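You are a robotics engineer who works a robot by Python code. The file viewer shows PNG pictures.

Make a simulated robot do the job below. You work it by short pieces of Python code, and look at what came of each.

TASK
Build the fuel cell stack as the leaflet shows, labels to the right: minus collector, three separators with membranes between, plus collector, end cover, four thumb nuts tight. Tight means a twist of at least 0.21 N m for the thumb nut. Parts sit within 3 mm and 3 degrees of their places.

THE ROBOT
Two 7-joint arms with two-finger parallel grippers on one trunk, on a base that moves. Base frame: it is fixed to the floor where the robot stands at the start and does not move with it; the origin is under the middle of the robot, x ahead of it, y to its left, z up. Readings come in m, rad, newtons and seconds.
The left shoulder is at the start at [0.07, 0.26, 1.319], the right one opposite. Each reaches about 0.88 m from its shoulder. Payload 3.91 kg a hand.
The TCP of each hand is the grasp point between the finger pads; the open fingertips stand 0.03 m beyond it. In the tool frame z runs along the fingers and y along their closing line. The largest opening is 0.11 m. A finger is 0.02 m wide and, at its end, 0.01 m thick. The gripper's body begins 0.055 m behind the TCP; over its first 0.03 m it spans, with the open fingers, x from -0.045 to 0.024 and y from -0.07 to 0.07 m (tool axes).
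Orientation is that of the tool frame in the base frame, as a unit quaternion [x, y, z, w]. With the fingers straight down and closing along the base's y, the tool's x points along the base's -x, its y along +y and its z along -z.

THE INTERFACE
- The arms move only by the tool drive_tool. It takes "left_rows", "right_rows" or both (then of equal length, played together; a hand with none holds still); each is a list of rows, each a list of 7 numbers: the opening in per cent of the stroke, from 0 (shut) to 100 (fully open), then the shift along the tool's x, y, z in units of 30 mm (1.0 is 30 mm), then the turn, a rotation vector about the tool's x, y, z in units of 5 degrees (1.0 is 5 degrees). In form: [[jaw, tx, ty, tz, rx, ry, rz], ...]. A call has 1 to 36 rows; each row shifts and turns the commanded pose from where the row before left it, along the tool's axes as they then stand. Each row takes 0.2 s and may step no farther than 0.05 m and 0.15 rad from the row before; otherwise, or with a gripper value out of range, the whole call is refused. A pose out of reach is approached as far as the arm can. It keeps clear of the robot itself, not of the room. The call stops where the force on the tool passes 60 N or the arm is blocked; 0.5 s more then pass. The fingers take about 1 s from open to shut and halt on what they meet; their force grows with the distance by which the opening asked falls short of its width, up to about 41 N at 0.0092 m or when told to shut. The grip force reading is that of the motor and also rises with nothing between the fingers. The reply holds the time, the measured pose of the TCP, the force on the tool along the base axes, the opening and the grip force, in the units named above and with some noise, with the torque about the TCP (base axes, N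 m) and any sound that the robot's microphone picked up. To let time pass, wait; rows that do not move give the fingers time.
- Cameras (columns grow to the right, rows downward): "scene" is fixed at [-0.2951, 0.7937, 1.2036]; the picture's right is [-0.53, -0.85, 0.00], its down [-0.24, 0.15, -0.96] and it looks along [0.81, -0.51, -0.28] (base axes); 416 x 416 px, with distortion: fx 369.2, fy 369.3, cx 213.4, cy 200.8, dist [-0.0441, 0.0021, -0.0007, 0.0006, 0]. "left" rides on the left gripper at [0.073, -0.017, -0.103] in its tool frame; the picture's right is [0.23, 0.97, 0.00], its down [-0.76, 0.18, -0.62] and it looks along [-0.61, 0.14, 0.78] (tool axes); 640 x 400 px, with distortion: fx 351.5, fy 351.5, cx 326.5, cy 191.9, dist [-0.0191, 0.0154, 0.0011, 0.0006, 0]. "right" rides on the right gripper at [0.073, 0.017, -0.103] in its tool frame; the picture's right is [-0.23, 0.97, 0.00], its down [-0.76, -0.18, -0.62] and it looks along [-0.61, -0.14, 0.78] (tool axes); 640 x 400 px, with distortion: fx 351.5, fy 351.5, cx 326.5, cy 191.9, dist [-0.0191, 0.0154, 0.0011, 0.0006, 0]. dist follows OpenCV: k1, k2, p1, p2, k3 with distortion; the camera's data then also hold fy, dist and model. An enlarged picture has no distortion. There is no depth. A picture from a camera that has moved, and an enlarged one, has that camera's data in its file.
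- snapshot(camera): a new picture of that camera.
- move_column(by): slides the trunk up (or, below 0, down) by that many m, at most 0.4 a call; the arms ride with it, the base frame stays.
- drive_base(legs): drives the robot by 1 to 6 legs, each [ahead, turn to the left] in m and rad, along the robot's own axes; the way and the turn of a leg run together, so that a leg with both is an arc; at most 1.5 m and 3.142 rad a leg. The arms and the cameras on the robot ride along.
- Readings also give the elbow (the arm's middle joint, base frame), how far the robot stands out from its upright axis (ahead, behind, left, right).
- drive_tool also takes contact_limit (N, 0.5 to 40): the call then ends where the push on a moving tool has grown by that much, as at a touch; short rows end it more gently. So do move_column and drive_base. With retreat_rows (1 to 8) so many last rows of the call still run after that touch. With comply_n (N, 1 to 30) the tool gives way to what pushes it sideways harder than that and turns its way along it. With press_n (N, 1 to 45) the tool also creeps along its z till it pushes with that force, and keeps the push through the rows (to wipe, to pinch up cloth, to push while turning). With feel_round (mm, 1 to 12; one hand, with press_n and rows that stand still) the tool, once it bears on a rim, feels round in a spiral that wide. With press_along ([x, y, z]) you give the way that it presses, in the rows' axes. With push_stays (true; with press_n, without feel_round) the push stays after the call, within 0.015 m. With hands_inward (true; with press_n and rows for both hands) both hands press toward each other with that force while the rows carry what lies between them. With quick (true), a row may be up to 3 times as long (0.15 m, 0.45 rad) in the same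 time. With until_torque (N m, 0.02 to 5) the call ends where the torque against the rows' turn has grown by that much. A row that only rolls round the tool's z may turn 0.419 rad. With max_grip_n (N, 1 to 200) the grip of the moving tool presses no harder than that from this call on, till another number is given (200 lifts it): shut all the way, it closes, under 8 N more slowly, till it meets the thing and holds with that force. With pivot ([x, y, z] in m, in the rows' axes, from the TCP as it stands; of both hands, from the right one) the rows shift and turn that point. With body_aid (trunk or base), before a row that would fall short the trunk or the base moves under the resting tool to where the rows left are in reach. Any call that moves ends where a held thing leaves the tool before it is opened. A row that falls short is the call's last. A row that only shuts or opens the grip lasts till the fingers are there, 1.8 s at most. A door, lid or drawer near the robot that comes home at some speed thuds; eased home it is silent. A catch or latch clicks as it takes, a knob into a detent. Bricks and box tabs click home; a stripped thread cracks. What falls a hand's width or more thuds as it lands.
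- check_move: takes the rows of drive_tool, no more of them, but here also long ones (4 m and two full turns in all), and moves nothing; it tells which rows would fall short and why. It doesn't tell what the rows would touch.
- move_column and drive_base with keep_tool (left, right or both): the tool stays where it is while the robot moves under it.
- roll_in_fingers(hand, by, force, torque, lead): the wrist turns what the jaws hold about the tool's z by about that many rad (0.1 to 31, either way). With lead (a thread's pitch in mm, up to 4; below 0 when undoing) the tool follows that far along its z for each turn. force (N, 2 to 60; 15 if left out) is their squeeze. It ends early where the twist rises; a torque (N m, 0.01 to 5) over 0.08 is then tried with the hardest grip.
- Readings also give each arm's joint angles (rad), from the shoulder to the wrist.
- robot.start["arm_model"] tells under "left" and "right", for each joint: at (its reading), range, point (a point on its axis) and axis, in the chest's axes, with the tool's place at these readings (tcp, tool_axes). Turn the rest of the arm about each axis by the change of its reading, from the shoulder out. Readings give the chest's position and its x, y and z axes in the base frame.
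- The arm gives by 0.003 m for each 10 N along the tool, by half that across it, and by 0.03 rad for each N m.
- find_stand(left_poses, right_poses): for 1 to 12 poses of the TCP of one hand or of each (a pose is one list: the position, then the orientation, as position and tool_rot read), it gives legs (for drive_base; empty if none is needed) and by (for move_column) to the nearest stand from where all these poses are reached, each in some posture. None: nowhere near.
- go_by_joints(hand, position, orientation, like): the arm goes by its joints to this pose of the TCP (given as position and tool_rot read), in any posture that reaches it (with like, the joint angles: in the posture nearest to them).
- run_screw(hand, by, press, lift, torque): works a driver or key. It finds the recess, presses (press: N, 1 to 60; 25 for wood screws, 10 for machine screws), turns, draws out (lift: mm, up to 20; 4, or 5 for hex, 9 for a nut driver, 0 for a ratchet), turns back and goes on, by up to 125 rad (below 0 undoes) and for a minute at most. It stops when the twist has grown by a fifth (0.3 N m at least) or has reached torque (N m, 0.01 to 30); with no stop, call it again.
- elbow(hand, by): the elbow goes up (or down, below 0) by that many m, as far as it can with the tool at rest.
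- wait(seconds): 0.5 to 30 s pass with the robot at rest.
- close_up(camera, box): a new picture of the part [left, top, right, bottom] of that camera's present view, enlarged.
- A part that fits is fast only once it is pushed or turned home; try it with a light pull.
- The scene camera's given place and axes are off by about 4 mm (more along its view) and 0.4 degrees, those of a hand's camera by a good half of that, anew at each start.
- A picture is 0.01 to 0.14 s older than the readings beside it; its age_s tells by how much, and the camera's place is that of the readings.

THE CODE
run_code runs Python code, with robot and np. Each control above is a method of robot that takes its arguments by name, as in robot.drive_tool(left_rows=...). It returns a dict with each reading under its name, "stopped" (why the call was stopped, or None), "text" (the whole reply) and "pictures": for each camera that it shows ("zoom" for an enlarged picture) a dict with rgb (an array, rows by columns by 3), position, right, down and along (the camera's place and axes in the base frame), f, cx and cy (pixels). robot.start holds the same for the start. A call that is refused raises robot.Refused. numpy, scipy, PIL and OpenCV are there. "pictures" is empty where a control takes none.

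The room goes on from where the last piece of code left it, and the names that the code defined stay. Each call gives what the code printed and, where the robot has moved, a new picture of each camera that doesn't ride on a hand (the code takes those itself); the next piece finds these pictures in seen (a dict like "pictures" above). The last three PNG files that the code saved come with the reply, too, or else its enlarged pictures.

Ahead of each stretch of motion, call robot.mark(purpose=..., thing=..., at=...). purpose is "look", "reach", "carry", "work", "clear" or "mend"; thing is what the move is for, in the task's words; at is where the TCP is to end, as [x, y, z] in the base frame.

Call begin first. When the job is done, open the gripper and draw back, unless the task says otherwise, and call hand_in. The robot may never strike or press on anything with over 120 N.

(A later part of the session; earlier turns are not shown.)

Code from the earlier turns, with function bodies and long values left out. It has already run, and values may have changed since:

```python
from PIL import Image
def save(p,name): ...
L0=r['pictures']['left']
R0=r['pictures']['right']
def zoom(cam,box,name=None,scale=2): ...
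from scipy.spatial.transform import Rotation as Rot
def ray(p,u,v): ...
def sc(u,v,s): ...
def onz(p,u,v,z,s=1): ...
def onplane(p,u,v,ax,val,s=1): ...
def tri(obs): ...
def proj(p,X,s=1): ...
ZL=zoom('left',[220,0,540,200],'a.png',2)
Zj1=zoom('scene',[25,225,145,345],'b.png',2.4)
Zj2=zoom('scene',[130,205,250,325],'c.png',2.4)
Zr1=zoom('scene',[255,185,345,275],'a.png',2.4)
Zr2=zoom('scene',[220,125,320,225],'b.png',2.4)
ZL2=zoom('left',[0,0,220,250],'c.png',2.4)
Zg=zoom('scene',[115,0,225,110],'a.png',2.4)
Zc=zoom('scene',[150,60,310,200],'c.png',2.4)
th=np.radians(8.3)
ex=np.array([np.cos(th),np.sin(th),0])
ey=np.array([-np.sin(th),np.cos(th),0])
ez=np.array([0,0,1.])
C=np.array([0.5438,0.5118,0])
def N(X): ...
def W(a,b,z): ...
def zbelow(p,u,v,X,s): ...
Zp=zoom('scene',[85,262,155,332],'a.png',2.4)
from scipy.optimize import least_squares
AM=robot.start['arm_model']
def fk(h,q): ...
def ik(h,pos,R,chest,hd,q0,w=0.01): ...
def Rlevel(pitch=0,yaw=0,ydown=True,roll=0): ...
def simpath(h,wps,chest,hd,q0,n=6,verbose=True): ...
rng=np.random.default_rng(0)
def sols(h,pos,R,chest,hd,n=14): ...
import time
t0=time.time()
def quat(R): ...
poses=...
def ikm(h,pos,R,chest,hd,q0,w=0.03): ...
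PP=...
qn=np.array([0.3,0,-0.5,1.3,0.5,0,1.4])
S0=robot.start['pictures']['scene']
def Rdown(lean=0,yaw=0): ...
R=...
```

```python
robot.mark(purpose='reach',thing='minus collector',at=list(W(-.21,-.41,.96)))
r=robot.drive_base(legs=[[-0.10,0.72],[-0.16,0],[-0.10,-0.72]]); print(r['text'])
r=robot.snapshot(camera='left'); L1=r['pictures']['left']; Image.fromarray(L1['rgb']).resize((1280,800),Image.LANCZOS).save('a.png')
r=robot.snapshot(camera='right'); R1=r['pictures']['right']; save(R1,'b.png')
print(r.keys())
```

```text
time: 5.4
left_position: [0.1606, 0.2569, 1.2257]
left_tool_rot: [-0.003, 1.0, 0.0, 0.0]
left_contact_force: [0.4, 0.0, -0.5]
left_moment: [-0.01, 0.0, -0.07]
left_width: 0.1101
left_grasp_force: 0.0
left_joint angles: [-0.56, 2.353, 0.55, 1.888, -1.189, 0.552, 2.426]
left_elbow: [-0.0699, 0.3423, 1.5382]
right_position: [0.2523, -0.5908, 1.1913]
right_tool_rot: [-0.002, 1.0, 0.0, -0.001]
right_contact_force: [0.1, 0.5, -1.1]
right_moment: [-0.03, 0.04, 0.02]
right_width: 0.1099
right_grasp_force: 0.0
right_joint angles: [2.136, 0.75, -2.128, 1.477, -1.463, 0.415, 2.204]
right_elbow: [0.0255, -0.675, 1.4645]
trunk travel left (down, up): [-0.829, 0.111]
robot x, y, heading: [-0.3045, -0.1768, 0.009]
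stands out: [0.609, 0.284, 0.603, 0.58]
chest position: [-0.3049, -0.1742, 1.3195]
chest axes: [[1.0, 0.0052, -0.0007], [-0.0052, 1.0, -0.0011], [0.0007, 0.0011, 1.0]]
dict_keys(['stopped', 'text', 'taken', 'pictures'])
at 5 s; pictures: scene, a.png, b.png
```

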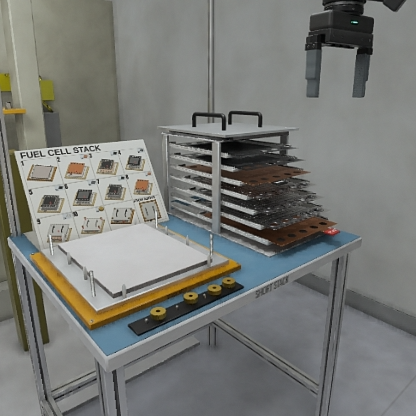

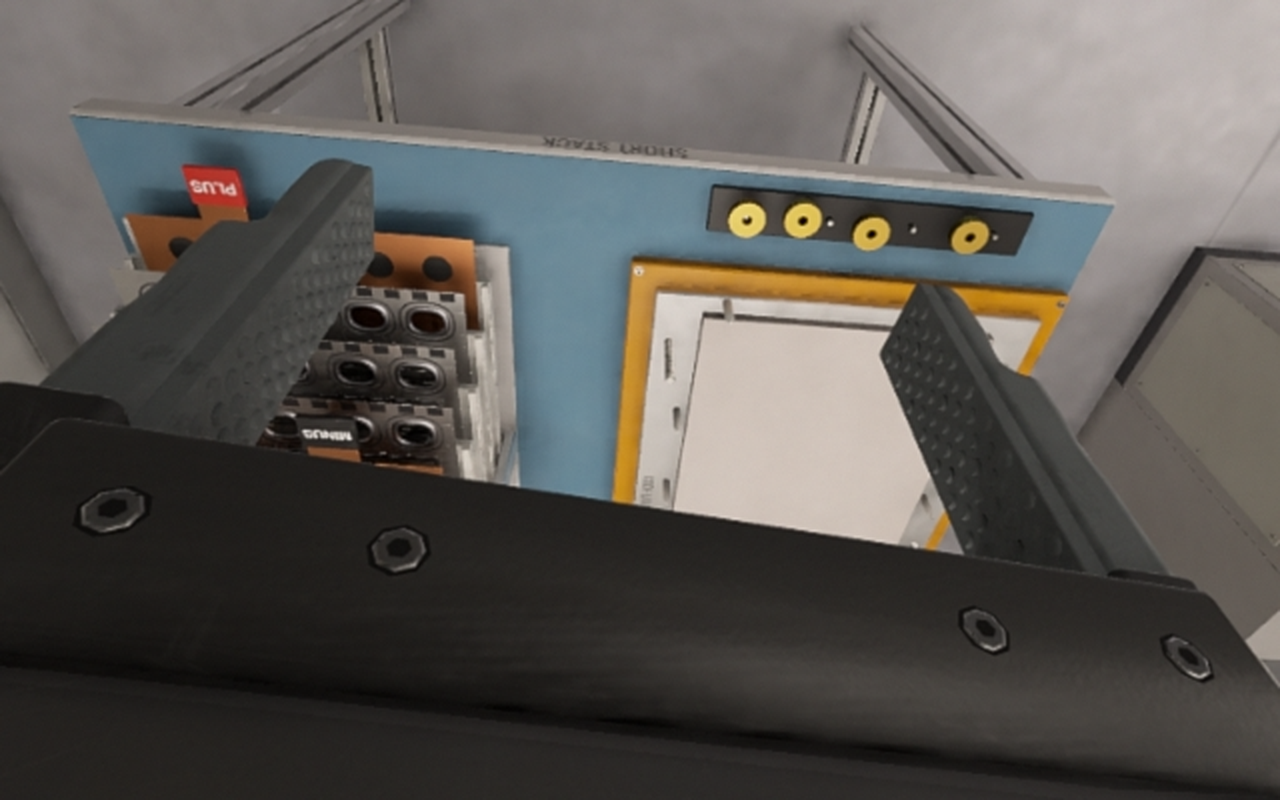

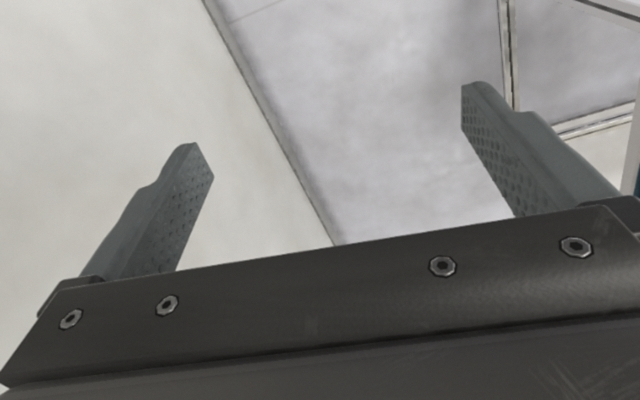

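```python
def zoomavg(cam,box,name=None,scale=2,n=5):
    ps=[robot.close_up(camera=cam,box=box)['pictures']['zoom'] for i in range(n)]
    p=dict(ps[0]); 
    for k in ('position','right','down','along'): p[k]=np.mean([q[k] for q in ps],0)
    p['sd']=(np.std([q['position'] for q in ps],0),np.std([q['along'] for q in ps],0))
    p['rgb']=np.mean([q['rgb'].astype(float) for q in ps],0).round().astype(np.uint8); p['cam']=cam
    if name:
        im=Image.fromarray(p['rgb']); im.resize((int(im.width*scale),int(im.height*scale)),Image.LANCZOS).save(name)
    return p
t0=time.time()
L1a=zoomavg('left',[300,80,556,240],'a.png',2); print(L1a['sd'],time.time()-t0)
L1b=zoomavg('left',[20,75,290,244],'b.png',2)
Sg1=zoomavg('scene',[290,10,390,110],'c.png',2.5,n=2)
```

```text
(array([0., 0., 0.]), array([0., 0., 0.])) 2.6794779300689697
at 5 s; pictures: a.png, b.png, c.png
```

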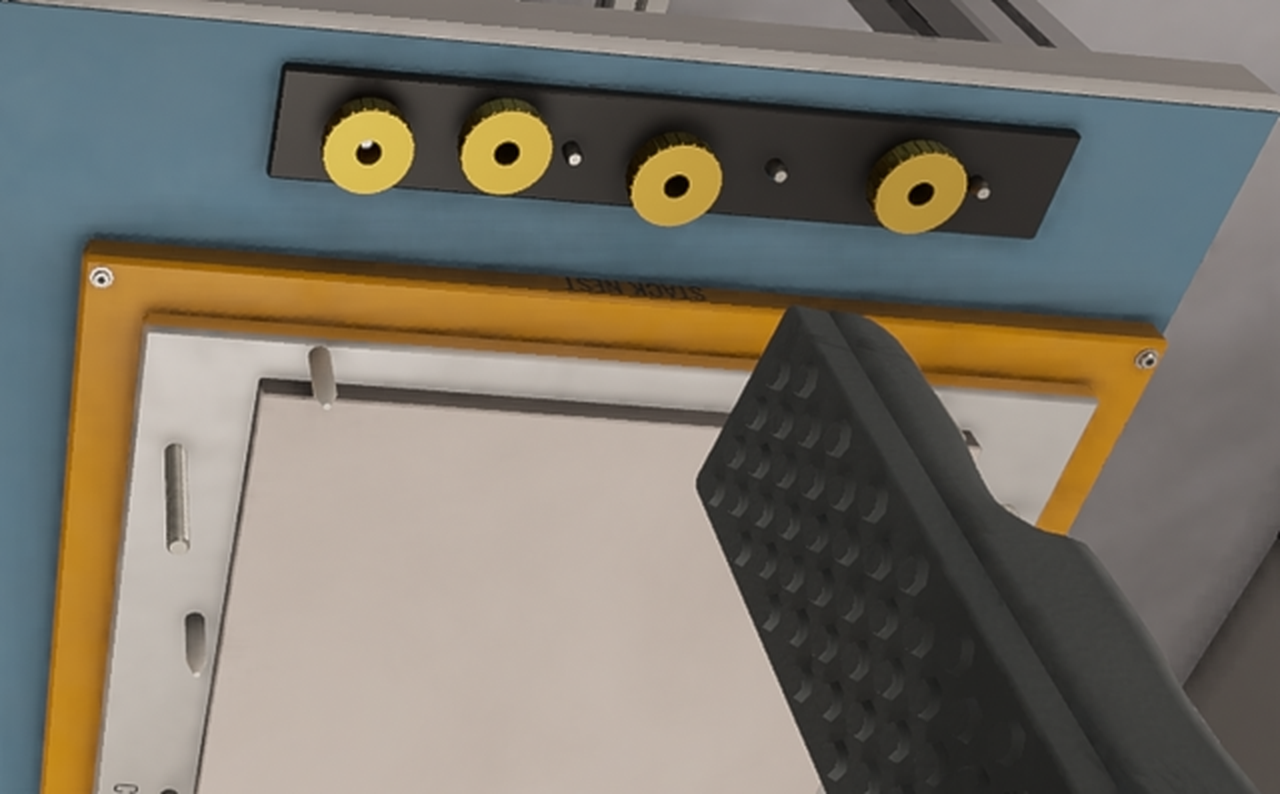

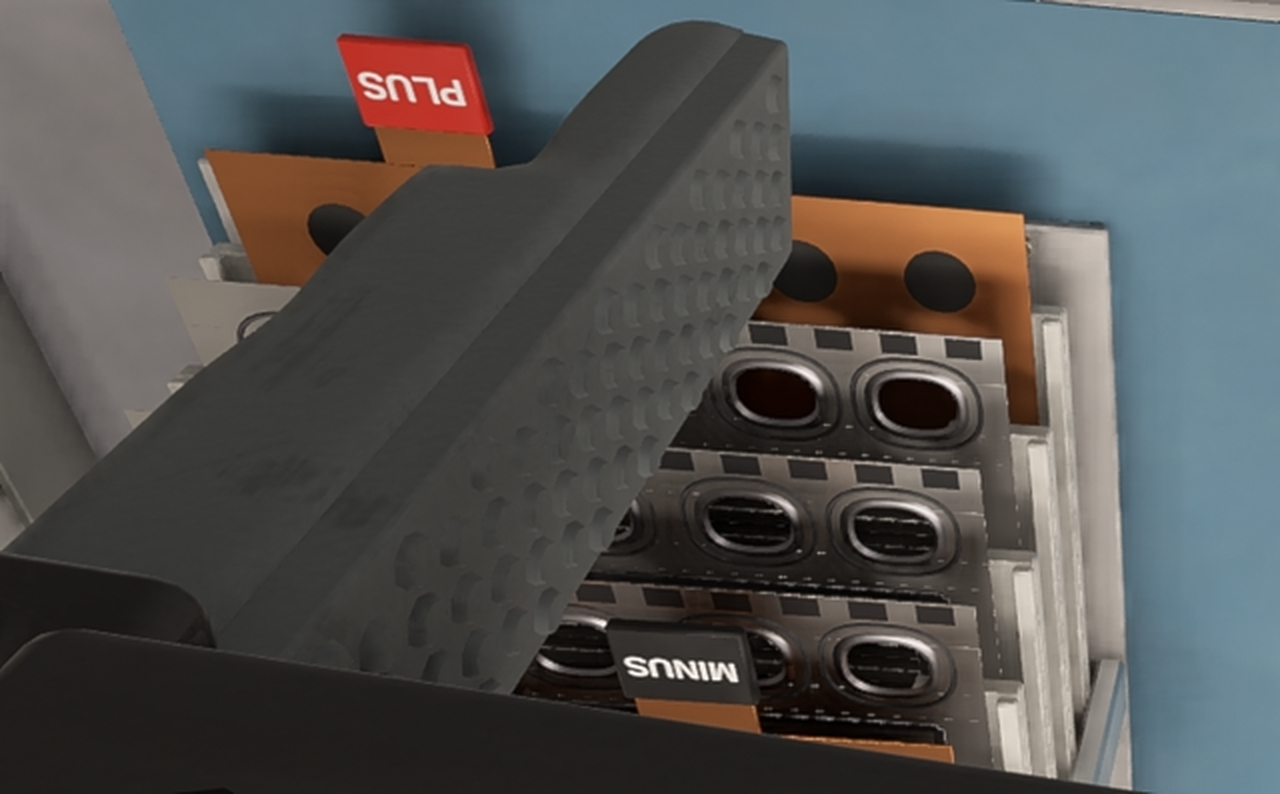

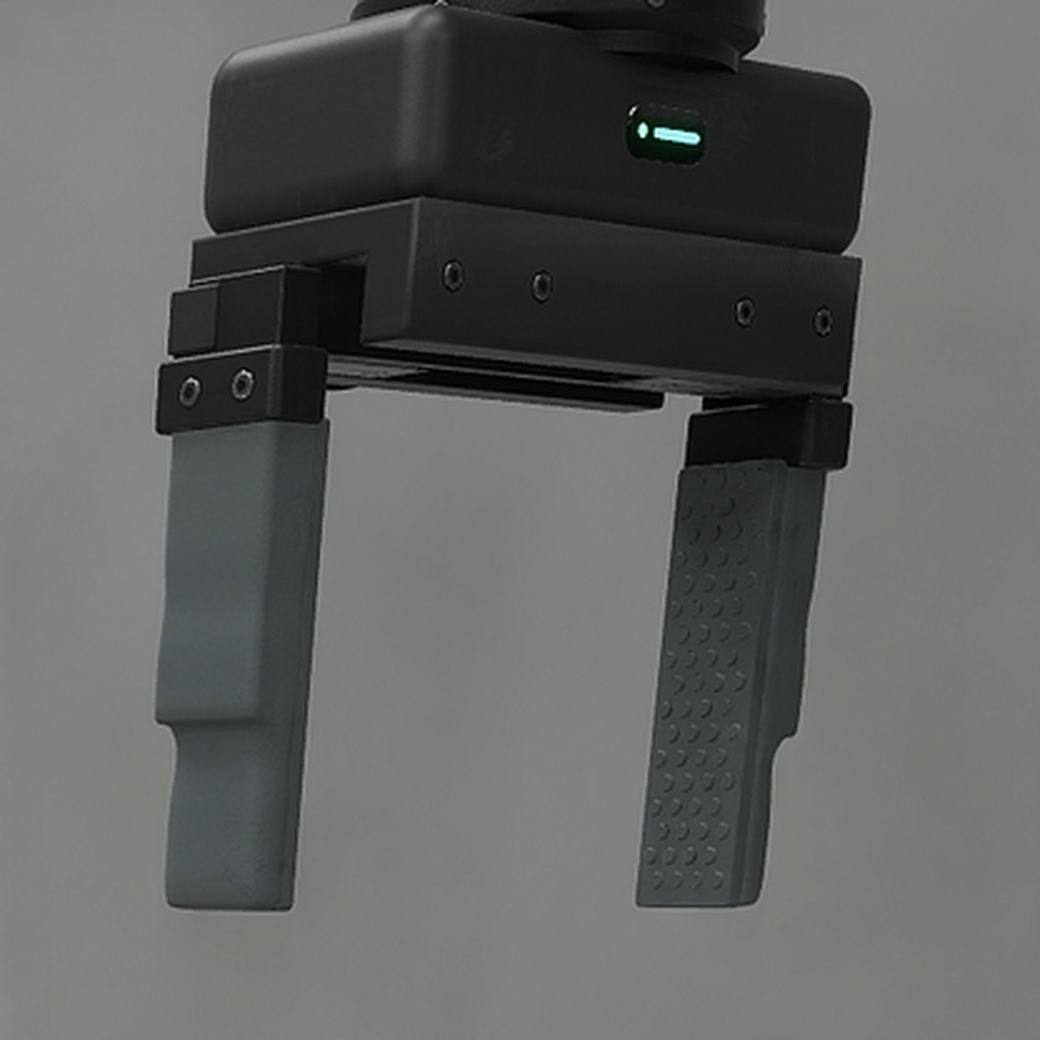

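```python
def camR(p): 
    M=np.c_[p['right'],p['down'],p['along']]; U,_,Vt=np.linalg.svd(M); return U@Vt
# nominal mount (left)
mp=np.array([0.0727,-0.0170,-0.1025]); al=np.array([-0.606,0.1415,0.7828]); al/=np.linalg.norm(al); rt=np.array([al[1],-al[0],0]); rt/=np.linalg.norm(rt)
MR=np.c_[rt,np.cross(al,rt),al]
def toolpose(p,h='left'):
    S=np.diag([1,-1,1]); M,m=(MR,mp) if h=='left' else (S@MR@np.diag([-1,1,1]),S@mp)
    R=camR(p)@M.T; return p['position']-R@m,R
for p in (L0,ZL,L1,L1a):
    t,R=toolpose(p); print(t,quat(R))
for p in (R0,R1):
    t,R=toolpose(p,'right'); print(t,quat(R))
rs=[robot.wait(seconds=0.5) for i in range(4)]
for r in rs: print(r['left_position'],r['left_tool_rot'],r['right_position'],r['left_contact_force'],r['left_moment'],r['robot x, y, heading'])
p=robot.snapshot(camera='left')['pictures']['left']; t,R=toolpose(p); print(t,quat(R))
p=robot.snapshot(camera='right')['pictures']['right']; t,R=toolpose(p,'right'); print(t,quat(R))
```

```text
[0.4662 0.4288 1.226 ] [-0.0007  1.     -0.0006  0.0006]
[0.4662 0.4288 1.226 ] [-0.0007  1.     -0.0006  0.0006]
[0.1609 0.2559 1.2254] [-0.0031  1.     -0.0008 -0.0004]
[0.1609 0.2559 1.2254] [-0.0031  1.     -0.0008 -0.0004]
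[ 0.5546 -0.4168  1.192 ] [-0.0003  1.      0.0003  0.0002]
[ 0.2522 -0.5892  1.1905] [-0.003   1.     -0.001   0.0003]
[0.16, 0.2554, 1.2264] [-0.003, 1.0, 0.0, 0.0] [0.2528, -0.5909, 1.1916] [0.1, 0.4, -0.4] [-0.01, -0.04, 0.0] [-0.3045, -0.1768, 0.009]
[0.1598, 0.2549, 1.2267] [-0.003, 1.0, 0.0, 0.0] [0.2526, -0.5914, 1.1916] [0.3, 1.1, -0.4] [0.02, 0.0, -0.01] [-0.3045, -0.1768, 0.009]
[0.1594, 0.2554, 1.2263] [-0.003, 1.0, 0.0, 0.0] [0.253, -0.5902, 1.1915] [0.4, 0.3, 0.1] [-0.01, 0.01, 0.0] [-0.3045, -0.1768, 0.009]
[0.1594, 0.2555, 1.2263] [-0.003, 1.0, 0.0, 0.0] [0.253, -0.5901, 1.1915] [-1.1, -0.4, -0.1] [0.0, -0.03, 0.03] [-0.3045, -0.1768, 0.009]
[0.1595 0.2561 1.2261] [-0.0029  1.      0.0008  0.0009]
[ 0.2517 -0.5908  1.1927] [-0.0039  1.     -0.001   0.0009]
at 7 s; pictures: scene
```

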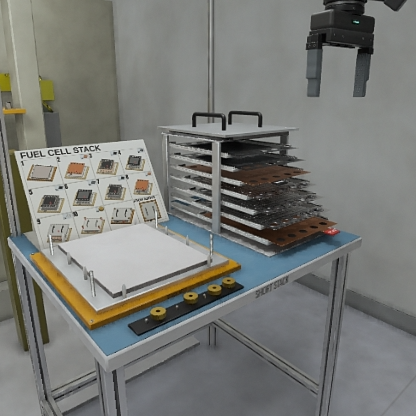

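```python
# views: id -> nominal tool pose (left hand)
VIEW={}
def addview(k,p=None,reads=()):
    ts=[];Rs=[]
    if p is not None: t,R=toolpose(p); ts.append(t);Rs.append(R)
    for r in reads: ts.append(np.array(r['left_position']));Rs.append(Rot.from_quat(r['left_tool_rot']).as_matrix())
    VIEW[k]=(np.mean(ts,0),Rot.from_matrix(Rs).mean().as_matrix())
addview(0,L0,[robot.start]); addview(1,L1,[dict(left_position=[0.1606,0.2569,1.2257],left_tool_rot=[-.003,1,0,0]),rs[0]])
OBS=[]
def ob(cam,view,p,s,**pts):
    for k,uv in pts.items():
        u,v=sc(uv[0],uv[1],s); o,d=ray(p,u,v); c=np.linalg.solve(np.c_[p['right'],p['down'],p['along']],d)
        sig=(uv[2] if len(uv)>2 else 1.3)/(p['f']*s)
        OBS.append((cam,view,k,c[:2]/c[2],sig))
ob('L',0,ZL,2,padFR=(242,611),padFL=(830,652),sFR=(161,595),pRF=(206,375),pRN=(202,84),pLF=(948,436),pLN=(1043,160),pBR=(283,664),pBL=(791,697))
ob('L',0,ZL2,2.4,l0L=(107,209,2),l1L=(143,32,2),covNL=(97,503),hNL=(116,680))
ob('S',0,Zj2,2.4,padFR=(114,149),sFR=(219,41),pRF=(305,171),pRN=(478,253),pBR=(49,101),padNR=(683,441),pFR=(656,402),sNR=(677,241),n1=(235,878),n2=(505,750),n3=(702,683),n4=(819,623),scNR=(894,479),peg1=(138,947),peg2=(392,836),peg3=(617,738))
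ob('S',0,Zj1,2.4,padFL=(284,161),pLF=(369,222),pLN=(502,341),pBL=(326,77),padNL=(738,567),pFL=(822,480),sNL=(557,380),sFL=(216,83),scNL=(559,779))
ob('S',0,Zp,2.4,pFL=(555,305),sNL=(94,132),scNL=(98,825))
ob('S',0,Zr2,2.4,l0L=(195,322,6),l1L=(265,457,4),l2L=(330,599,2),l3L=(395,745,2),covNL=(50,103))
ob('S',0,Zc,2.4,hNL=(428,521))
ob('S',0,Zr1,2.4,l4L=(143,325,2),l5L=(218,496,2),l6L=(298,670,2),l6R=(913,426,2),l5R=(840,277,2))
ob('L',1,L1a,2,n4=(368,152),n3=(507,153),n2=(677,186),n1=(921,193),peg3=(574,158),peg2=(779,176),peg1=(983,192),scNR=(101,279),scNL=(1149,361),pFR=(327,405),sNR=(178,546),pRN=(198,674),padNR=(261,392))
ob('L',1,L1b,2,l6L=(1023,214),l6R=(205,150),l5L=(1002,340),l5R=(170,279),l4L=(978,471),l3L=(975,606),l2L=(952,746))
ob('L',1,L1,2,t1=(1188,657),t2=(984,630),t3=(399,549),t4=(112,511))
ob('L',1,L1b,2,fmp=(786,41,4),fmm=(791,250,4)); ob('L',1,L1a,2,fpp=(791,306,4),fpm=(696,484,4))
ob('S',0,Zg,2.4,t1=(358,434),t2=(443,440),t3=(639,454),t4=(715,459),fmm=(691,869,2),fpp=(314,869,2))
ob('S',1,Sg1,2.5,t1=(453,275),t2=(541,286),t3=(744,312),t4=(823,321),fmm=(636,906,3),fpp=(293,909,3))
def BA(verbose=True):
    P={}; pri={}
    def add(k,v,s=None): P[k]=np.array(v,float); pri[k]=s
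    add('S',np.zeros(6),[.004]*3+[.006]*3); add('L',np.zeros(6),[.002]*3+[.004]*3)
    for k in VIEW: add(('v',k),np.zeros(6),[.0005]*3+[.0015]*3)
    add('nest',[0,0,0,.175,.11,.05,.14,.8408,.13,.156,.8654,.165,.13,.8205])
    add('tool',[.021,.046,.025,-.069,.0099,.055,.028],[.003,.003,.003,.004,.0005,.0004,.002])
    def pt(k,P):
        n=P['nest'];t=P['tool']
        D=dict(pBR=(n[3],-n[4],n[7]),pBL=(n[3],n[4],n[7]),pFR=(-n[3],-n[4],n[7]),pFL=(-n[3],n[4],n[7]),pRF=(n[5],-n[6],n[7]),pRN=(-n[5],-n[6],n[7]),pLF=(n[5],n[6],n[7]),pLN=(-n[5],n[6],n[7]),
          sFR=(n[8],-n[9],n[10]),sFL=(n[8],n[9],n[10]),sNR=(-n[8],-n[9],n[10]),sNL=(-n[8],n[9],n[10]),padFR=(n[11],-n[12],n[13]),padFL=(n[11],n[12],n[13]),padNR=(-n[11],-n[12],n[13]),padNL=(-n[11],n[12],n[13]))
        if k in D:
            a,b,z=D[k]; c,s=np.cos(np.radians(8.3)+n[2]),np.sin(np.radians(8.3)+n[2]); return np.array([.5438+n[0]+c*a-s*b,.5118+n[1]+s*a+c*b,z]),False
        Tt=dict(t1=(t[0],t[1],t[3]),t2=(t[0],t[2],t[3]),t3=(t[0],-t[2],t[3]),t4=(t[0],-t[1],t[3]),fpp=(t[4],t[5],t[6]),fpm=(-t[4],t[5],t[6]),fmp=(t[4],-t[5],t[6]),fmm=(-t[4],-t[5],t[6]))
        if k in Tt: return np.array(Tt[k]),True
        return P[k],k.startswith('T_')
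    cS=(np.array(S0['position']),camR(S0))
    def vp(v,P):
        t,R=VIEW[v]; d=P[('v',v)]; return t+d[:3],Rot.from_rotvec(d[3:]).as_matrix()@R
    def cam(c,v,P):
        if c=='S': return cS[0]+P['S'][:3],Rot.from_rotvec(P['S'][3:]).as_matrix()@cS[1]
        t,R=vp(v,P); return t+R@(mp+P['L'][:3]),R@Rot.from_rotvec(P['L'][3:]).as_matrix()@MR
    for k in dict.fromkeys(o[2] for o in OBS):
        try: pt(k,P)
        except KeyError:
            A=np.zeros((3,3));b=np.zeros(3)
            for c,v,kk,xy,s in OBS:
                if kk==k:
                    o,R=cam(c,v,P)
                    if k.startswith('T_'): t_,R_=VIEW[v]; o=R_.T@(o-t_); R=R_.T@R
                    d=R@np.r_[xy,1]; d/=np.linalg.norm(d); M=np.eye(3)-np.outer(d,d); A+=M;b+=M@o
            add(k,np.linalg.solve(A,b))
    keys=list(P); x0=np.concatenate([P[k] for k in keys]); ix=np.cumsum([0]+[len(P[k]) for k in keys])
    un=lambda x:{k:x[ix[i]:ix[i+1]] for i,k in enumerate(keys)}
    def f(x):
        Q=un(x); out=[]; cc={}; vv={v:vp(v,Q) for v in VIEW}
        for c,v,k,xy,s in OBS:
            if (c,v) not in cc: cc[c,v]=cam(c,v,Q)
            o,R=cc[c,v]; X,tl=pt(k,Q)
            if tl: X=vv[v][0]+vv[v][1]@X
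            d=R.T@(X-o); out.append((d[:2]/d[2]-xy)/s)
        for k in keys:
            if pri[k] is not None: out.append((Q[k]-P[k])/pri[k])
        return np.concatenate(out)
    s=least_squares(f,x0,loss='soft_l1',x_scale=1e-3); Q=un(s.x)
    sd=un(np.sqrt(np.diag(np.linalg.pinv(s.jac.T@s.jac))))
    if verbose:
        for i,o in enumerate(OBS):
            if np.abs(s.fun[2*i:2*i+2]).max()>2: print('out',o[:3],s.fun[2*i:2*i+2])
        print('rms',np.sqrt(np.mean(s.fun**2)))
    return Q,sd
def setN(Q):
    global C,th,ex,ey
    n=Q['nest']; C=np.array([.5438+n[0],.5118+n[1],0]); th=np.radians(8.3)+n[2]; ex=np.array([np.cos(th),np.sin(th),0]); ey=np.array([-np.sin(th),np.cos(th),0])
def show(Q,sd):
    for k in Q:
        if len(Q[k])==3 and not k.startswith('T_'): print(k,N(Q[k]),sd[k])
        else: print(k,Q[k],sd[k] if k in('S','L','nest') else '')
Q,sd=BA(); setN(Q); show(Q,sd)
```

```text
out ('L', 0, 'pRF') [0.4911 2.3089]
rms 0.46655971406512203
S [ 0.0043 -0.0008  0.0006 -0.0013  0.0022  0.0019] [0.0015 0.0016 0.0015 0.0008 0.001  0.0017]
L [-0.0021  0.0011  0.0006 -0.0036 -0.0022  0.0015] [0.0004 0.0001 0.0014 0.0011 0.0019 0.0015]
('v', 0) [ 0.0001 -0.0001  0.0001 -0.0007 -0.0002  0.0005] 
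('v', 1) [-0.0002  0.0001 -0.0001  0.0005  0.     -0.    ] 
nest [0.0031 0.0011 0.0014 0.1749 0.11   0.0499 0.14   0.8411 0.1295 0.156
 0.8655 0.1644 0.1294 0.8198] [0.0012 0.0007 0.0017 0.0005 0.0003 0.0003 0.0004 0.0018 0.0005 0.0004
 0.0017 0.0006 0.0004 0.0018]
tool [ 0.0231  0.0459  0.0252 -0.0672  0.0097  0.0558  0.027 ] 
l0L [-0.052  -0.324   1.0308] [0.0014 0.0018 0.0025]
l1L [-0.0798 -0.3265  0.9964] [0.0011 0.0013 0.002 ]
covNL [-0.0147 -0.3031  1.0908] [0.0011 0.0009 0.0016]
hNL [ 0.0298 -0.3185  1.092 ] [0.0014 0.0012 0.0017]
n1 [-0.2514  0.08    0.8045] [0.001  0.0008 0.0019]
n2 [-0.2469 -0.0013  0.8045] [0.001  0.0008 0.0019]
n3 [-0.2537 -0.06    0.8046] [0.0009 0.0007 0.0019]
n4 [-0.2497 -0.105   0.8044] [0.001  0.0008 0.0019]
scNR [-0.1929 -0.188   0.7998] [0.0011 0.0008 0.0019]
peg1 [-0.2498  0.1051  0.7964] [0.001  0.0008 0.0019]
peg2 [-0.2495  0.0348  0.7962] [0.001  0.0008 0.0019]
peg3 [-0.2497 -0.0349  0.7963] [0.001  0.0008 0.0019]
scNL [-0.1925  0.188   0.8001] [0.0012 0.0009 0.0019]
l2L [-0.1081 -0.3251  0.9611] [0.0013 0.001  0.0018]
l3L [-0.1361 -0.3231  0.9255] [0.0013 0.001  0.0018]
l4L [-0.1636 -0.3276  0.8895] [0.0012 0.001  0.0018]
l5L [-0.1921 -0.3249  0.8535] [0.0012 0.001  0.0019]
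l6L [-0.2209 -0.3229  0.8179] [0.0012 0.001  0.0019]
l6R [-0.2204 -0.5924  0.8172] [0.0016 0.0019 0.0021]
l5R [-0.1928 -0.5924  0.8545] [0.0017 0.002  0.002 ]
at 7 s; pictures: none, as the robot has not moved
```

```python
ST=dict(rs[-1])
def upd(r):
    ST.update({k:v for k,v in r.items() if k!='pictures'}); return r
def pose(h='left'): return np.array(ST[h+'_position']),Rot.from_quat(ST[h+'_tool_rot']).as_matrix()
def angs(R):
    Nn=np.c_[ex,ey,ez]; D=Nn.T@R@Rlevel().T@Nn; y,p,r=Rot.from_matrix(D).as_euler('ZYX',degrees=True); return np.round([p,y,r],2)
def vN(v): return np.array([np.dot(v,ex),np.dot(v,ey),v[2]])
def rep(r,h='left'):
    upd(r); p,R=pose(h)
    print('t',r['time'],'stop',r['stopped'],'N',N(p),'pitch,yaw,roll',angs(R),'w',r[h+'_width'],'g',r[h+'_grasp_force'],'F',np.round(vN(r[h+'_contact_force']),1),'M',np.round(vN(r[h+'_moment']),2),'q',np.round(r[h+'_joint angles'],2))
    ex_=[l for l in r['text'].split('\n') if l.split(':')[0] not in robot.start]
    if ex_: print('   ',ex_)
def sample(p0,R0_,j0,wps,v=0.2,w=0.6,rad=0.04,acc=0.5):
    """wps: (pos,R,jaw[,corner radius]); rounded corners, eased ends; returns poses each 0.2 s"""
    Ps=[np.array(p0)]+[np.array(a[0]) for a in wps]; Rs=[R0_]+[a[1] for a in wps]; Js=[j0]+[a[2] for a in wps]
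    rv=[Rot.from_matrix(R@R0_.T).as_rotvec() for R in Rs]
    X=np.array([np.r_[p,r,j] for p,r,j in zip(Ps,rv,Js)])
    def dur(a,b): return max(np.linalg.norm(a[:3]-b[:3])/v,np.linalg.norm(a[3:6]-b[3:6])/w,abs(a[6]-b[6])/100,1e-6)
    pts=[X[0]]
    for i in range(1,len(X)-1):
        rr=(wps[i-1][3] if len(wps[i-1])>3 else rad)/v
        a=X[i]+(X[i-1]-X[i])*min(.5,rr/dur(X[i-1],X[i])); b=X[i]+(X[i+1]-X[i])*min(.5,rr/dur(X[i+1],X[i]))
        for s in np.linspace(0,1,9): pts.append((1-s)**2*a+2*s*(1-s)*X[i]+s*s*b)
    pts.append(X[-1]); pts=np.array(pts); T=np.r_[0,np.cumsum([dur(a,b) for a,b in zip(pts[:-1],pts[1:])])]
    n=max(1,int(np.ceil((T[-1]+min(acc,T[-1]))/0.2))); tm=(np.arange(n)+.5)*.2
    sp=np.minimum(1,np.minimum(tm,n*.2-tm)/acc); s=np.cumsum(sp)/sp.sum()*T[-1]
    Y=np.array([np.interp(s,T,pts[:,k]) for k in range(7)]).T
    return [(y[:3],Rot.from_rotvec(y[3:6]).as_matrix()@R0_,y[6]) for y in Y]
def torows(p0,R0_,seq):
    rows=[]
    for p,R,j in seq:
        rows.append([float(np.clip(j,0,100))]+list(map(float,R0_.T@(p-p0)/.03))+list(map(float,Rot.from_matrix(R0_.T@R).as_rotvec(degrees=True)/5))); p0,R0_=p,R
    return rows
JAW={'left':100.,'right':100.}
def go(wps,h='left',v=0.2,w=0.6,rad=0.04,still=0,check=False,jump=True,**kw):
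    p0,R0_=pose(h); seq=sample(p0,R0_,wps[0][2] if jump else JAW[h],wps,v,w,rad); rows=torows(p0,R0_,seq)+[[float(wps[-1][2])]+[0.]*6]*still
    if check: print(len(rows),robot.check_move(**{h+'_rows':rows})['text']); return
    r=robot.drive_tool(**{h+'_rows':rows},**kw); JAW[h]=wps[-1][2]; rep(r,h); return r
def mark(pur,thing,at): robot.mark(purpose=pur,thing=thing,at=[float(a) for a in at])
ch=np.array([-.305,-.175,1.21])
for tx in (-.30,-.24):
    qg,e,P,m=ikm('left',W(tx,-.41,.975),Rlevel(),ch,0.005,qn); print(qg,e,m)
    q0=np.array(ST['left_joint angles'])
    for s in np.linspace(0,1,9):
        a,b,P=fk('left',q0+(qg-q0)*s); print(N(a+ch),N(P[3]+ch),b[:,2])
```

```text
[ 0.255   0.2354 -0.5837  1.9635  0.7858 -0.5756  1.4909] 6.026515313228938e-05 0.5497811597952833
[-0.4196 -0.2008  1.1179] [-0.63   -0.0799  1.4315] [-0.0011 -0.0004 -1.    ]
[-0.3958 -0.1679  1.0871] [-0.6771 -0.0065  1.3749] [ 0.2548 -0.2183 -0.942 ]
[-0.373  -0.1531  1.0574] [-0.7199  0.0419  1.2957] [ 0.5145 -0.3719 -0.7727]
[-0.3508 -0.1543  1.0316] [-0.7517  0.0608  1.2017] [ 0.7364 -0.4278 -0.5241]
[-0.3302 -0.1696  1.0102] [-0.7685  0.0486  1.1027] [ 0.8908 -0.3757 -0.2555]
[-0.3127 -0.1998  0.9921] [-0.7691  0.0061  1.0096] [ 0.9711 -0.2361 -0.0352]
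[-0.2999 -0.2481  0.9774] [-0.7556 -0.063   0.9326] [ 0.9947 -0.0595  0.0843]
[-0.2939 -0.3186  0.9693] [-0.733  -0.1529  0.8799] [0.9924 0.0871 0.0868]
[-0.2993 -0.4132  0.975 ] [-0.7081 -0.2558  0.8567] [0.99   0.1407 0.    ]
[ 0.4036  0.2796 -0.6213  1.7618  0.7181 -0.5737  1.6771] 2.6602865718246422e-05 0.681043800372908
[-0.4196 -0.2008  1.1179] [-0.63   -0.0799  1.4315] [-0.0011 -0.0004 -1.    ]
[-0.3885 -0.1602  1.0973] [-0.6795 -0.0071  1.3784] [ 0.2783 -0.2023 -0.9389]
[-0.3592 -0.133   1.0738] [-0.722   0.0411  1.3016] [ 0.5514 -0.329  -0.7666]
[-0.3311 -0.121   1.0479] [-0.7501  0.0605  1.2091] [ 0.7728 -0.3585 -0.5237]
[-0.3041 -0.1277  1.0201] [-0.7598  0.0494  1.1116] [ 0.9166 -0.2934 -0.2714]
[-0.2786 -0.1577  0.9928] [-0.7505  0.0084  1.0207] [ 0.9842 -0.1624 -0.0703]
[-0.256  -0.2151  0.9711] [-0.7257 -0.0588  0.947 ] [ 0.9991 -0.0128  0.0406]
[-0.2404 -0.3015  0.9626] [-0.6917 -0.1466  0.8989] [0.9932 0.1028 0.0554]
[-0.2393 -0.4135  0.975 ] [-0.6572 -0.2476  0.8809] [0.99   0.1407 0.    ]
at 7 s; pictures: none, as the robot has not moved
```

```python
tgt=W(-.23,-.46,.972)
mark('reach','minus collector',tgt)
r=robot.move_column(by=-0.11); rep(r)
qg,e,P,m=ikm('left',tgt,Rlevel(),np.array(r['chest position']),0.005,qn); print(qg)
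r=robot.go_by_joints(hand='left',position=list(map(float,tgt)),orientation=list(map(float,quat(Rlevel()))),like=list(map(float,qg))); rep(r); print(r['chest position'])
L2=robot.snapshot(camera='left')['pictures']['left']; addview(2,L2,[r]); Image.fromarray(L2['rgb']).resize((1280,800),Image.LANCZOS).save('a.png')
def zat(cam,X,half,name,scale=2.4,ref=None):
    p=S0 if cam=='scene' else ref; u,v=proj(p,X); Hh,Ww=p['rgb'].shape[:2]; hv=half*Hh/Ww
    u=np.clip(u,half,Ww-half); v=np.clip(v,hv,Hh-hv)
    return zoomavg(cam,[int(u-half),int(v-hv),int(u+half),int(v+hv)],name,scale,n=2)
Sg2=zat('scene',W(-.25,-.46,.96),55,'b.png')
```

```text
code19:4: UserWarning: Gimbal lock detected. Setting third angle to zero since it is not possible to uniquely determine all angles.
  r=robot.move_column(by=-0.11); rep(r)
t 9.3 stop None N [-0.4212 -0.1973  1.1165] pitch,yaw,roll [ 90.   -98.03   0.  ] w 0.1101 g 0.1 F [-0.2  0.3 -0.3] M [ 0.01 -0.01 -0.03] q [-0.56  2.35  0.55  1.89 -1.19  0.55  2.43]
[ 0.4793  0.1929 -0.72    1.6536  0.8117 -0.5534  1.6462]
t 16.6 stop None N [-0.2307 -0.4582  0.9727] pitch,yaw,roll [ 0.18  0.16 -0.04] w 0.1101 g 0.1 F [-0.1  0.6  0.3] M [ 0.01  0.01 -0.01] q [ 1.69  0.22 -2.49  1.69 -0.45 -1.54 -1.79]
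[-0.3053, -0.1767, 1.2091]
at 17 s; pictures: scene, a.png, b.png
```

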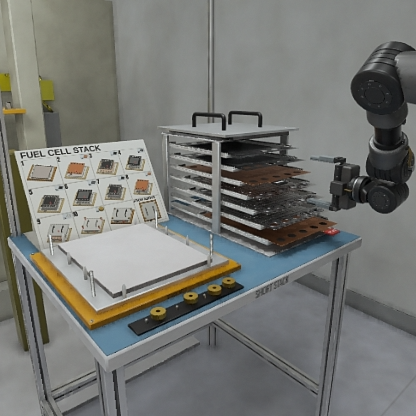

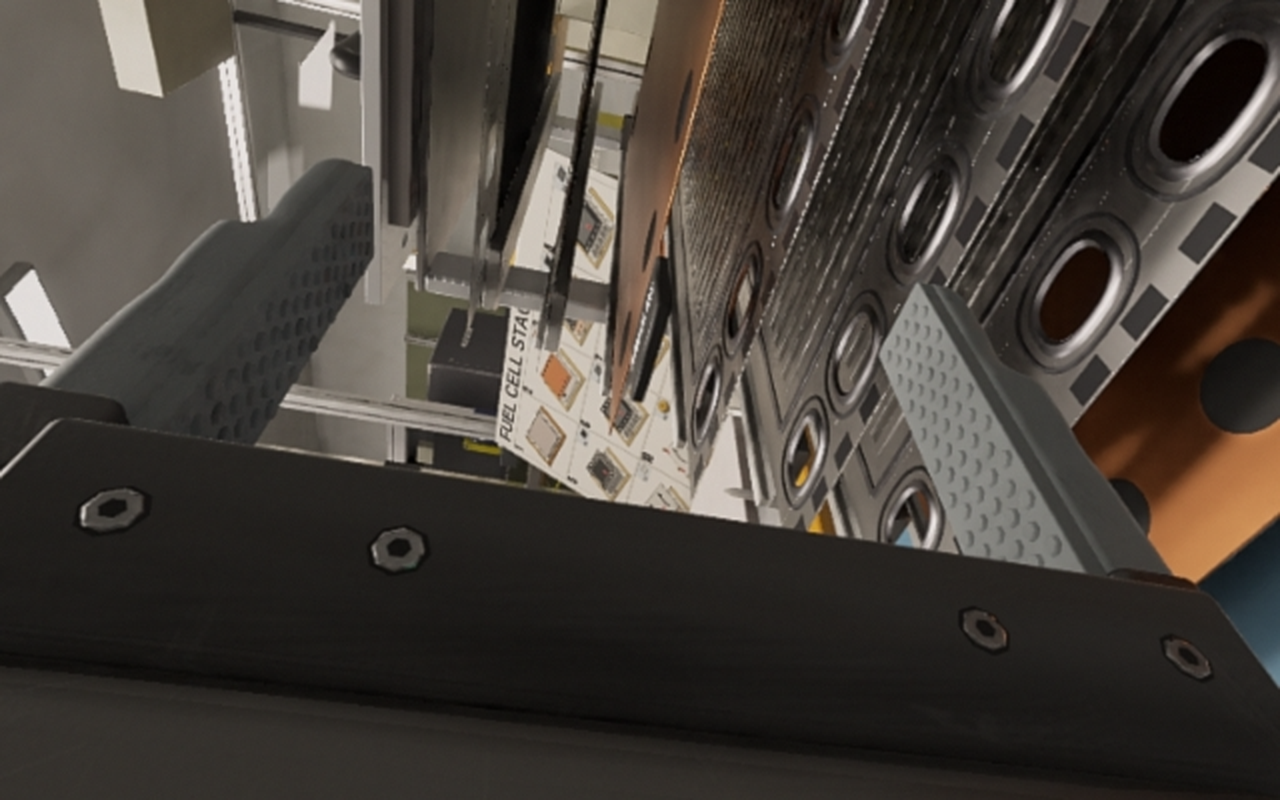

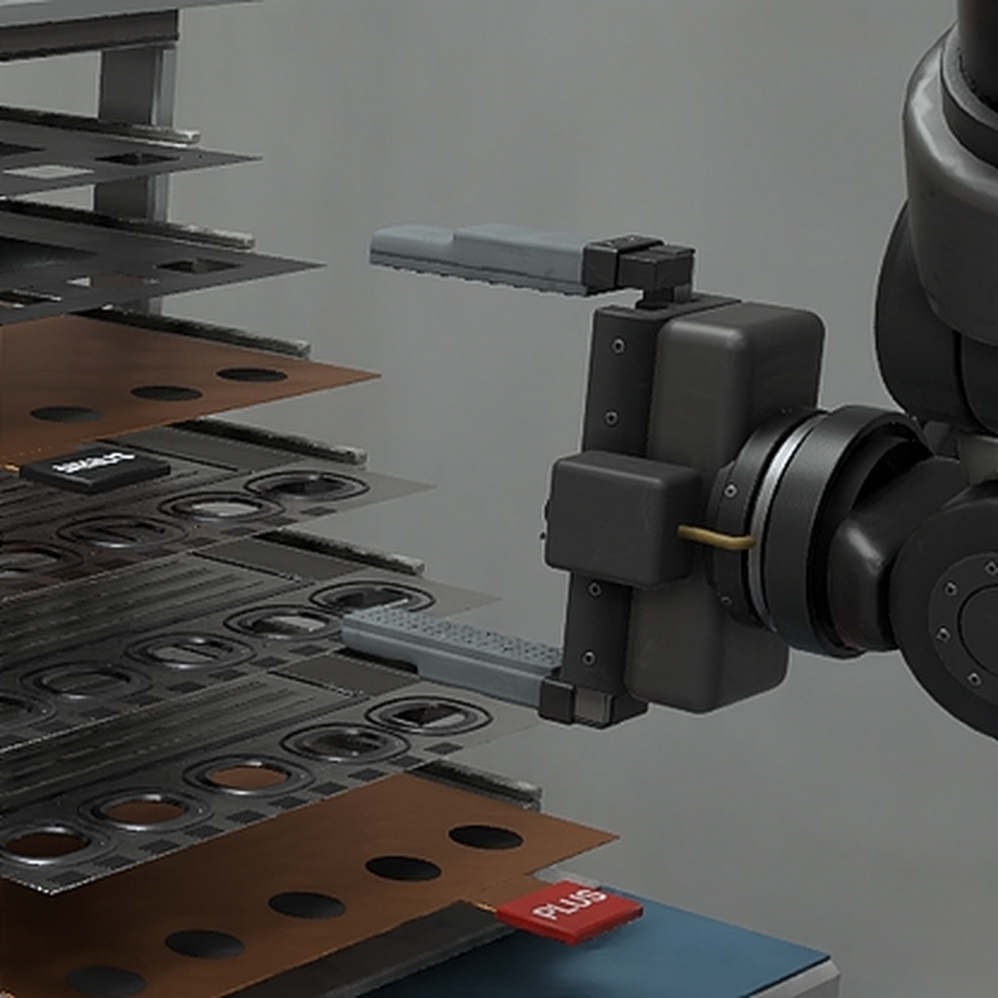

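```python
def chk(wps,h='left'):
    p0,R0_=pose(h); print(robot.check_move(**{h+'_rows':torows(p0,R0_,[(a,b,20) for a,b in wps])})['text'])
R=Rlevel()
chk([(W(-.105,-.46,.961),R),(W(-.42,-.46,.968),R),(W(-.41,-.1,.95),R),(W(-.17,0,.87),Rlevel(8)),(W(-.25,0,.88),Rlevel(8)),(W(-.25,-.46,.93),R),(W(-.13,-.46,.925),R)])
chk([(W(-.05,-.46,1.033),R),(W(-.38,-.46,1.04),R),(W(-.37,-.1,1.0),R),(W(-.17,0,.87),Rlevel(8))])
chk([(W(-.3,-.46,.854),R),(W(-.19,-.46,.854),R),(W(-.50,-.46,.86),R),(W(-.48,-.1,.92),R),(W(-.17,0,.87),Rlevel(8))])
chk([(W(-.33,-.515,.82),R),(W(-.26,-.515,.818),R),(W(-.56,-.515,.825),R),(W(-.56,-.4,.9),R),(W(-.5,-.15,.92),R),(W(-.21,-.057,.87),Rlevel(8))])
L2a=zoomavg('left',[150,60,470,260],'a.png',2,n=2)
print(N(ST['left_elbow']))
for k in ['l0L','l1L','l2L','l3L','l4L','covNL']: print(k,proj(L2a,Q[k],2))
```

```text
left hand would fall short: row 1, 2, 3, 4, 5, 6, 7 (row 1: joint 3 at its end (1 is at the shoulder); short by 0.095 m and 0.0 rad; another posture of the arm reaches the last pose; with body_aid the robot looks for a place from which the rows are in reach)
left hand would fall short: row 3, 4 (row 3: joint 3, 6 at its end (1 is at the shoulder); short by 0.103 m and 0.0 rad; another posture of the arm reaches the last pose; with body_aid the robot looks for a place from which the rows are in reach)
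left hand would fall short: row 2, 3, 4, 5 (row 2: joint 3 at its end (1 is at the shoulder); short by 0.062 m and 0.0 rad; another posture of the arm reaches the last pose; with body_aid the robot looks for a place from which the rows are in reach)
left hand would fall short: row 3, 4, 5, 6 (row 3: joint 3, 6 at its end (1 is at the shoulder); short by 0.158 m and 0.0 rad; another posture of the arm reaches the last pose; with body_aid the robot looks for a place from which the rows are in reach)
[-0.4571 -0.2987  1.2293]
l0L [334.3142 430.9184]
l1L [460.9511 518.4138]
l2L [603.2327 631.1277]
l3L [762.1807 757.2884]
l4L [952.1396 876.1825]
covNL [131.9093 373.4726]
at 17 s; pictures: scene, a.png
```

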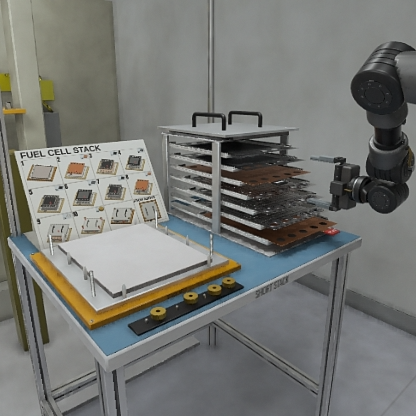

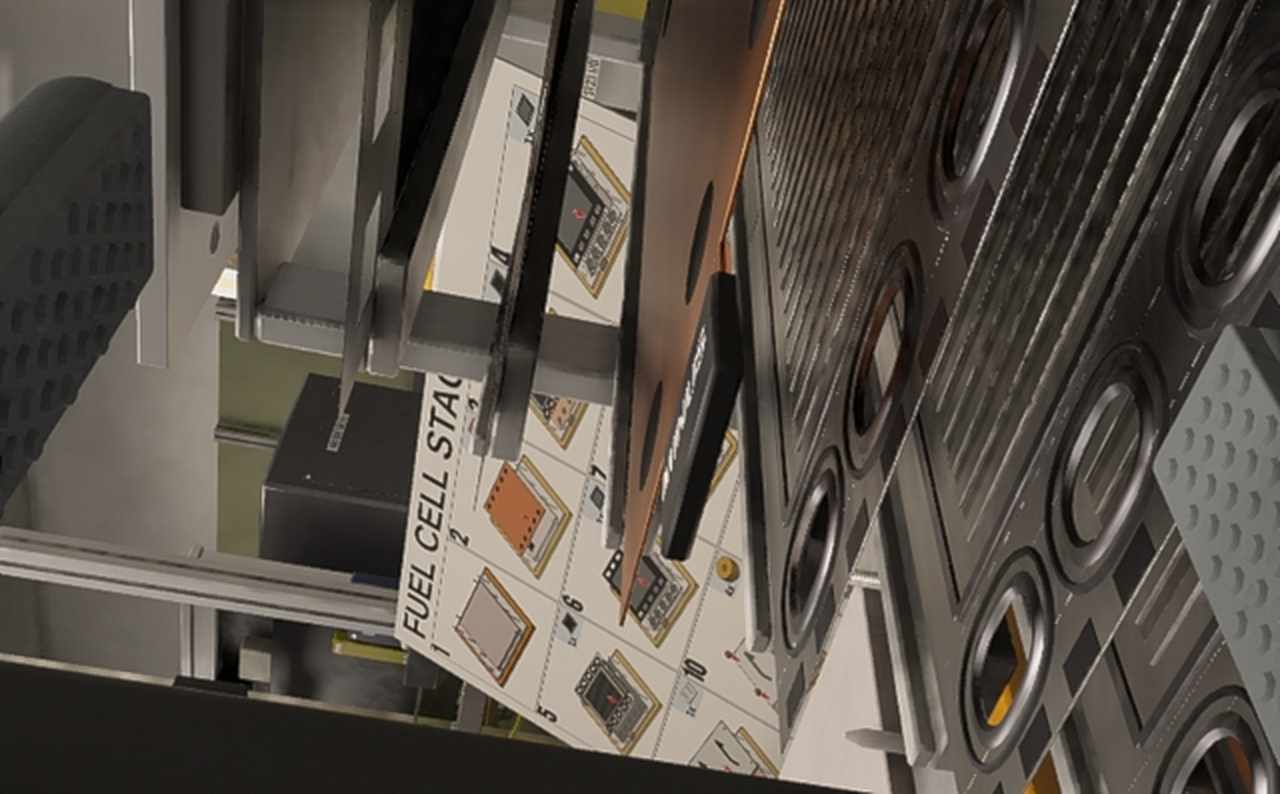

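```python
ch=np.array(ST['chest position']); q=np.array(ST['left_joint angles']); p_,R_,_=fk('left',q)
for q7 in np.arange(-1.8,-4.9,-.25):
    def f(x):
        a,b,_=fk('left',np.r_[x,q7]); return np.r_[(a-p_)*5,Rot.from_matrix(b@R_.T).as_rotvec()]
    s=least_squares(f,q[:6]); q=np.r_[s.x,q7]; print(np.round(q,2),round(s.cost,6),np.round(fk('left',q)[2][3],2))
q0=np.array(ST['left_joint angles'])
for tg in [(-.23,-.46,.972),(-.30,-.42,1.02)]:
    qg,e,P,m=ikm('left',W(*tg),Rlevel(),ch,0.005,qn); print(qg,e,m)
    for s in np.linspace(0,1,11):
        a,b,P=fk('left',q0+(qg-q0)*s); print(N(a+ch),N(P[3]+ch),vN(b[:,2]),vN(b[:,0]))
```

```text
[ 1.69  0.22 -2.49  1.69 -0.44 -1.54 -1.8 ] 0.0 [0.44 0.32 0.02]
[ 1.71  0.23 -2.57  1.71 -0.12 -1.54 -2.05] 0.0 [0.44 0.33 0.02]
[ 1.71  0.22 -2.65  1.7   0.21 -1.54 -2.3 ] 0.0 [0.44 0.33 0.02]
[ 1.69  0.21 -2.72  1.69  0.53 -1.54 -2.55] 0.0 [0.44 0.33 0.02]
[ 1.66  0.2  -2.76  1.66  0.83 -1.54 -2.8 ] 0.0 [0.44 0.32 0.  ]
[ 1.62  0.2  -2.78  1.62  1.11 -1.53 -3.05] 0.0 [ 0.44  0.32 -0.01]
[ 1.56  0.21 -2.75  1.57  1.34 -1.5  -3.3 ] 0.0 [ 0.44  0.33 -0.03]
[ 1.48  0.25 -2.64  1.54  1.49 -1.44 -3.55] 0.0 [ 0.44  0.34 -0.06]
[ 1.35  0.34 -2.37  1.53  1.51 -1.29 -3.8 ] 0.0 [ 0.42  0.36 -0.1 ]
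[ 1.12  0.43 -1.92  1.56  1.39 -1.05 -4.05] 0.0 [ 0.39  0.39 -0.16]
[ 0.82  0.42 -1.38  1.61  1.18 -0.82 -4.3 ] 0.0 [ 0.33  0.39 -0.24]
[ 0.55  0.27 -0.88  1.65  0.91 -0.62 -4.55] 0.0 [ 0.28  0.34 -0.31]
[ 0.38  0.04 -0.45  1.68  0.62 -0.48 -4.8 ] 0.0 [ 0.24  0.26 -0.34]
[ 0.479   0.1956 -0.7186  1.6531  0.8085 -0.5531  1.6498] 5.213220392798376e-05 0.5970172711220927
[-0.2307 -0.4643  0.9728] [-0.4577 -0.3018  1.2302] [ 1.     -0.0073 -0.0033] [-0.0073 -1.     -0.0013]
[-0.2617 -0.5304  0.9264] [-0.4576 -0.3067  1.1885] [ 0.979  -0.0769 -0.1886] [ 0.0489 -0.8102  0.5841]
[-0.2947 -0.5947  0.901 ] [-0.462  -0.3103  1.1475] [ 0.926  -0.1837 -0.3298] [ 0.2609 -0.32    0.9108]
[-0.3227 -0.6517  0.8968] [-0.4708 -0.3124  1.1077] [ 0.8593 -0.3089 -0.4075] [0.49   0.2694 0.829 ]
[-0.3395 -0.6953  0.9108] [-0.4837 -0.3131  1.0693] [ 0.8018 -0.4288 -0.4163] [0.5816 0.7201 0.3785]
[-0.341  -0.7196  0.9365] [-0.5005 -0.3122  1.0327] [ 0.7733 -0.5184 -0.365 ] [ 0.461   0.855  -0.2378]
[-0.3267 -0.72    0.9655] [-0.521  -0.3098  0.9982] [ 0.785  -0.5555 -0.2744] [ 0.1794  0.6276 -0.7576]
[-0.3    -0.6936  0.989 ] [-0.5451 -0.306   0.966 ] [ 0.8343 -0.5239 -0.1713] [-0.1168  0.1357 -0.9838]
[-0.2682 -0.6401  0.9999] [-0.5726 -0.3007  0.9366] [ 0.9052 -0.417  -0.0817] [-0.2738 -0.4255 -0.8626]
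[-0.2412 -0.5617  0.9942] [-0.6034 -0.2941  0.9101] [ 0.9708 -0.2389 -0.0229] [-0.2202 -0.8486 -0.4811]
[-0.2295 -0.4636  0.972 ] [-0.6373 -0.2862  0.887 ] [ 1.    -0.005  0.   ] [-0.005 -1.    -0.   ]
[ 0.3213  0.1865 -0.5728  2.0423  0.8437 -0.6892  1.3513] 0.00010976468790480482 0.4710140406212546
[-0.2307 -0.4643  0.9728] [-0.4577 -0.3018  1.2302] [ 1.     -0.0073 -0.0033] [-0.0073 -1.     -0.0013]
[-0.2789 -0.5393  0.9189] [-0.4579 -0.3073  1.1829] [ 0.9712 -0.1025 -0.2153] [ 0.0408 -0.8183  0.5734]
[-0.3302 -0.6108  0.8936] [-0.464  -0.3112  1.1366] [ 0.8988 -0.2356 -0.3696] [ 0.2763 -0.35    0.8951]
[-0.3745 -0.6721  0.8966] [-0.4756 -0.3133  1.0918] [ 0.8092 -0.384  -0.4447] [0.5464 0.2137 0.8098]
[-0.4032 -0.7164  0.9224] [-0.4924 -0.3135  1.0491] [ 0.7335 -0.5206 -0.437 ] [0.6726 0.6486 0.3562]
[-0.4108 -0.7373  0.9617] [-0.5142 -0.3119  1.0089] [ 0.6983 -0.6177 -0.3616] [ 0.5605  0.7861 -0.2603]
[-0.3974 -0.7303  1.0029] [-0.5406 -0.3085  0.9716] [ 0.7171 -0.6514 -0.2479] [ 0.2569  0.5776 -0.7748]
[-0.3684 -0.6931  1.035 ] [-0.5713 -0.3034  0.9378] [ 0.7848 -0.6058 -0.1308] [-0.08    0.1103 -0.9907]
[-0.3338 -0.6265  1.0498] [-0.6063 -0.2966  0.9078] [ 0.8786 -0.4758 -0.0413] [-0.2746 -0.4325 -0.8588]
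[-0.3066 -0.5342  1.044 ] [-0.645  -0.2883  0.8823] [ 0.9632 -0.2689  0.0026] [-0.2356 -0.8486 -0.4737]
[-0.2993 -0.4232  1.02  ] [-0.6872 -0.2787  0.8617] [ 1.     -0.005   0.0001] [-0.005 -1.     0.   ]
at 17 s; pictures: none, as the robot has not moved
```

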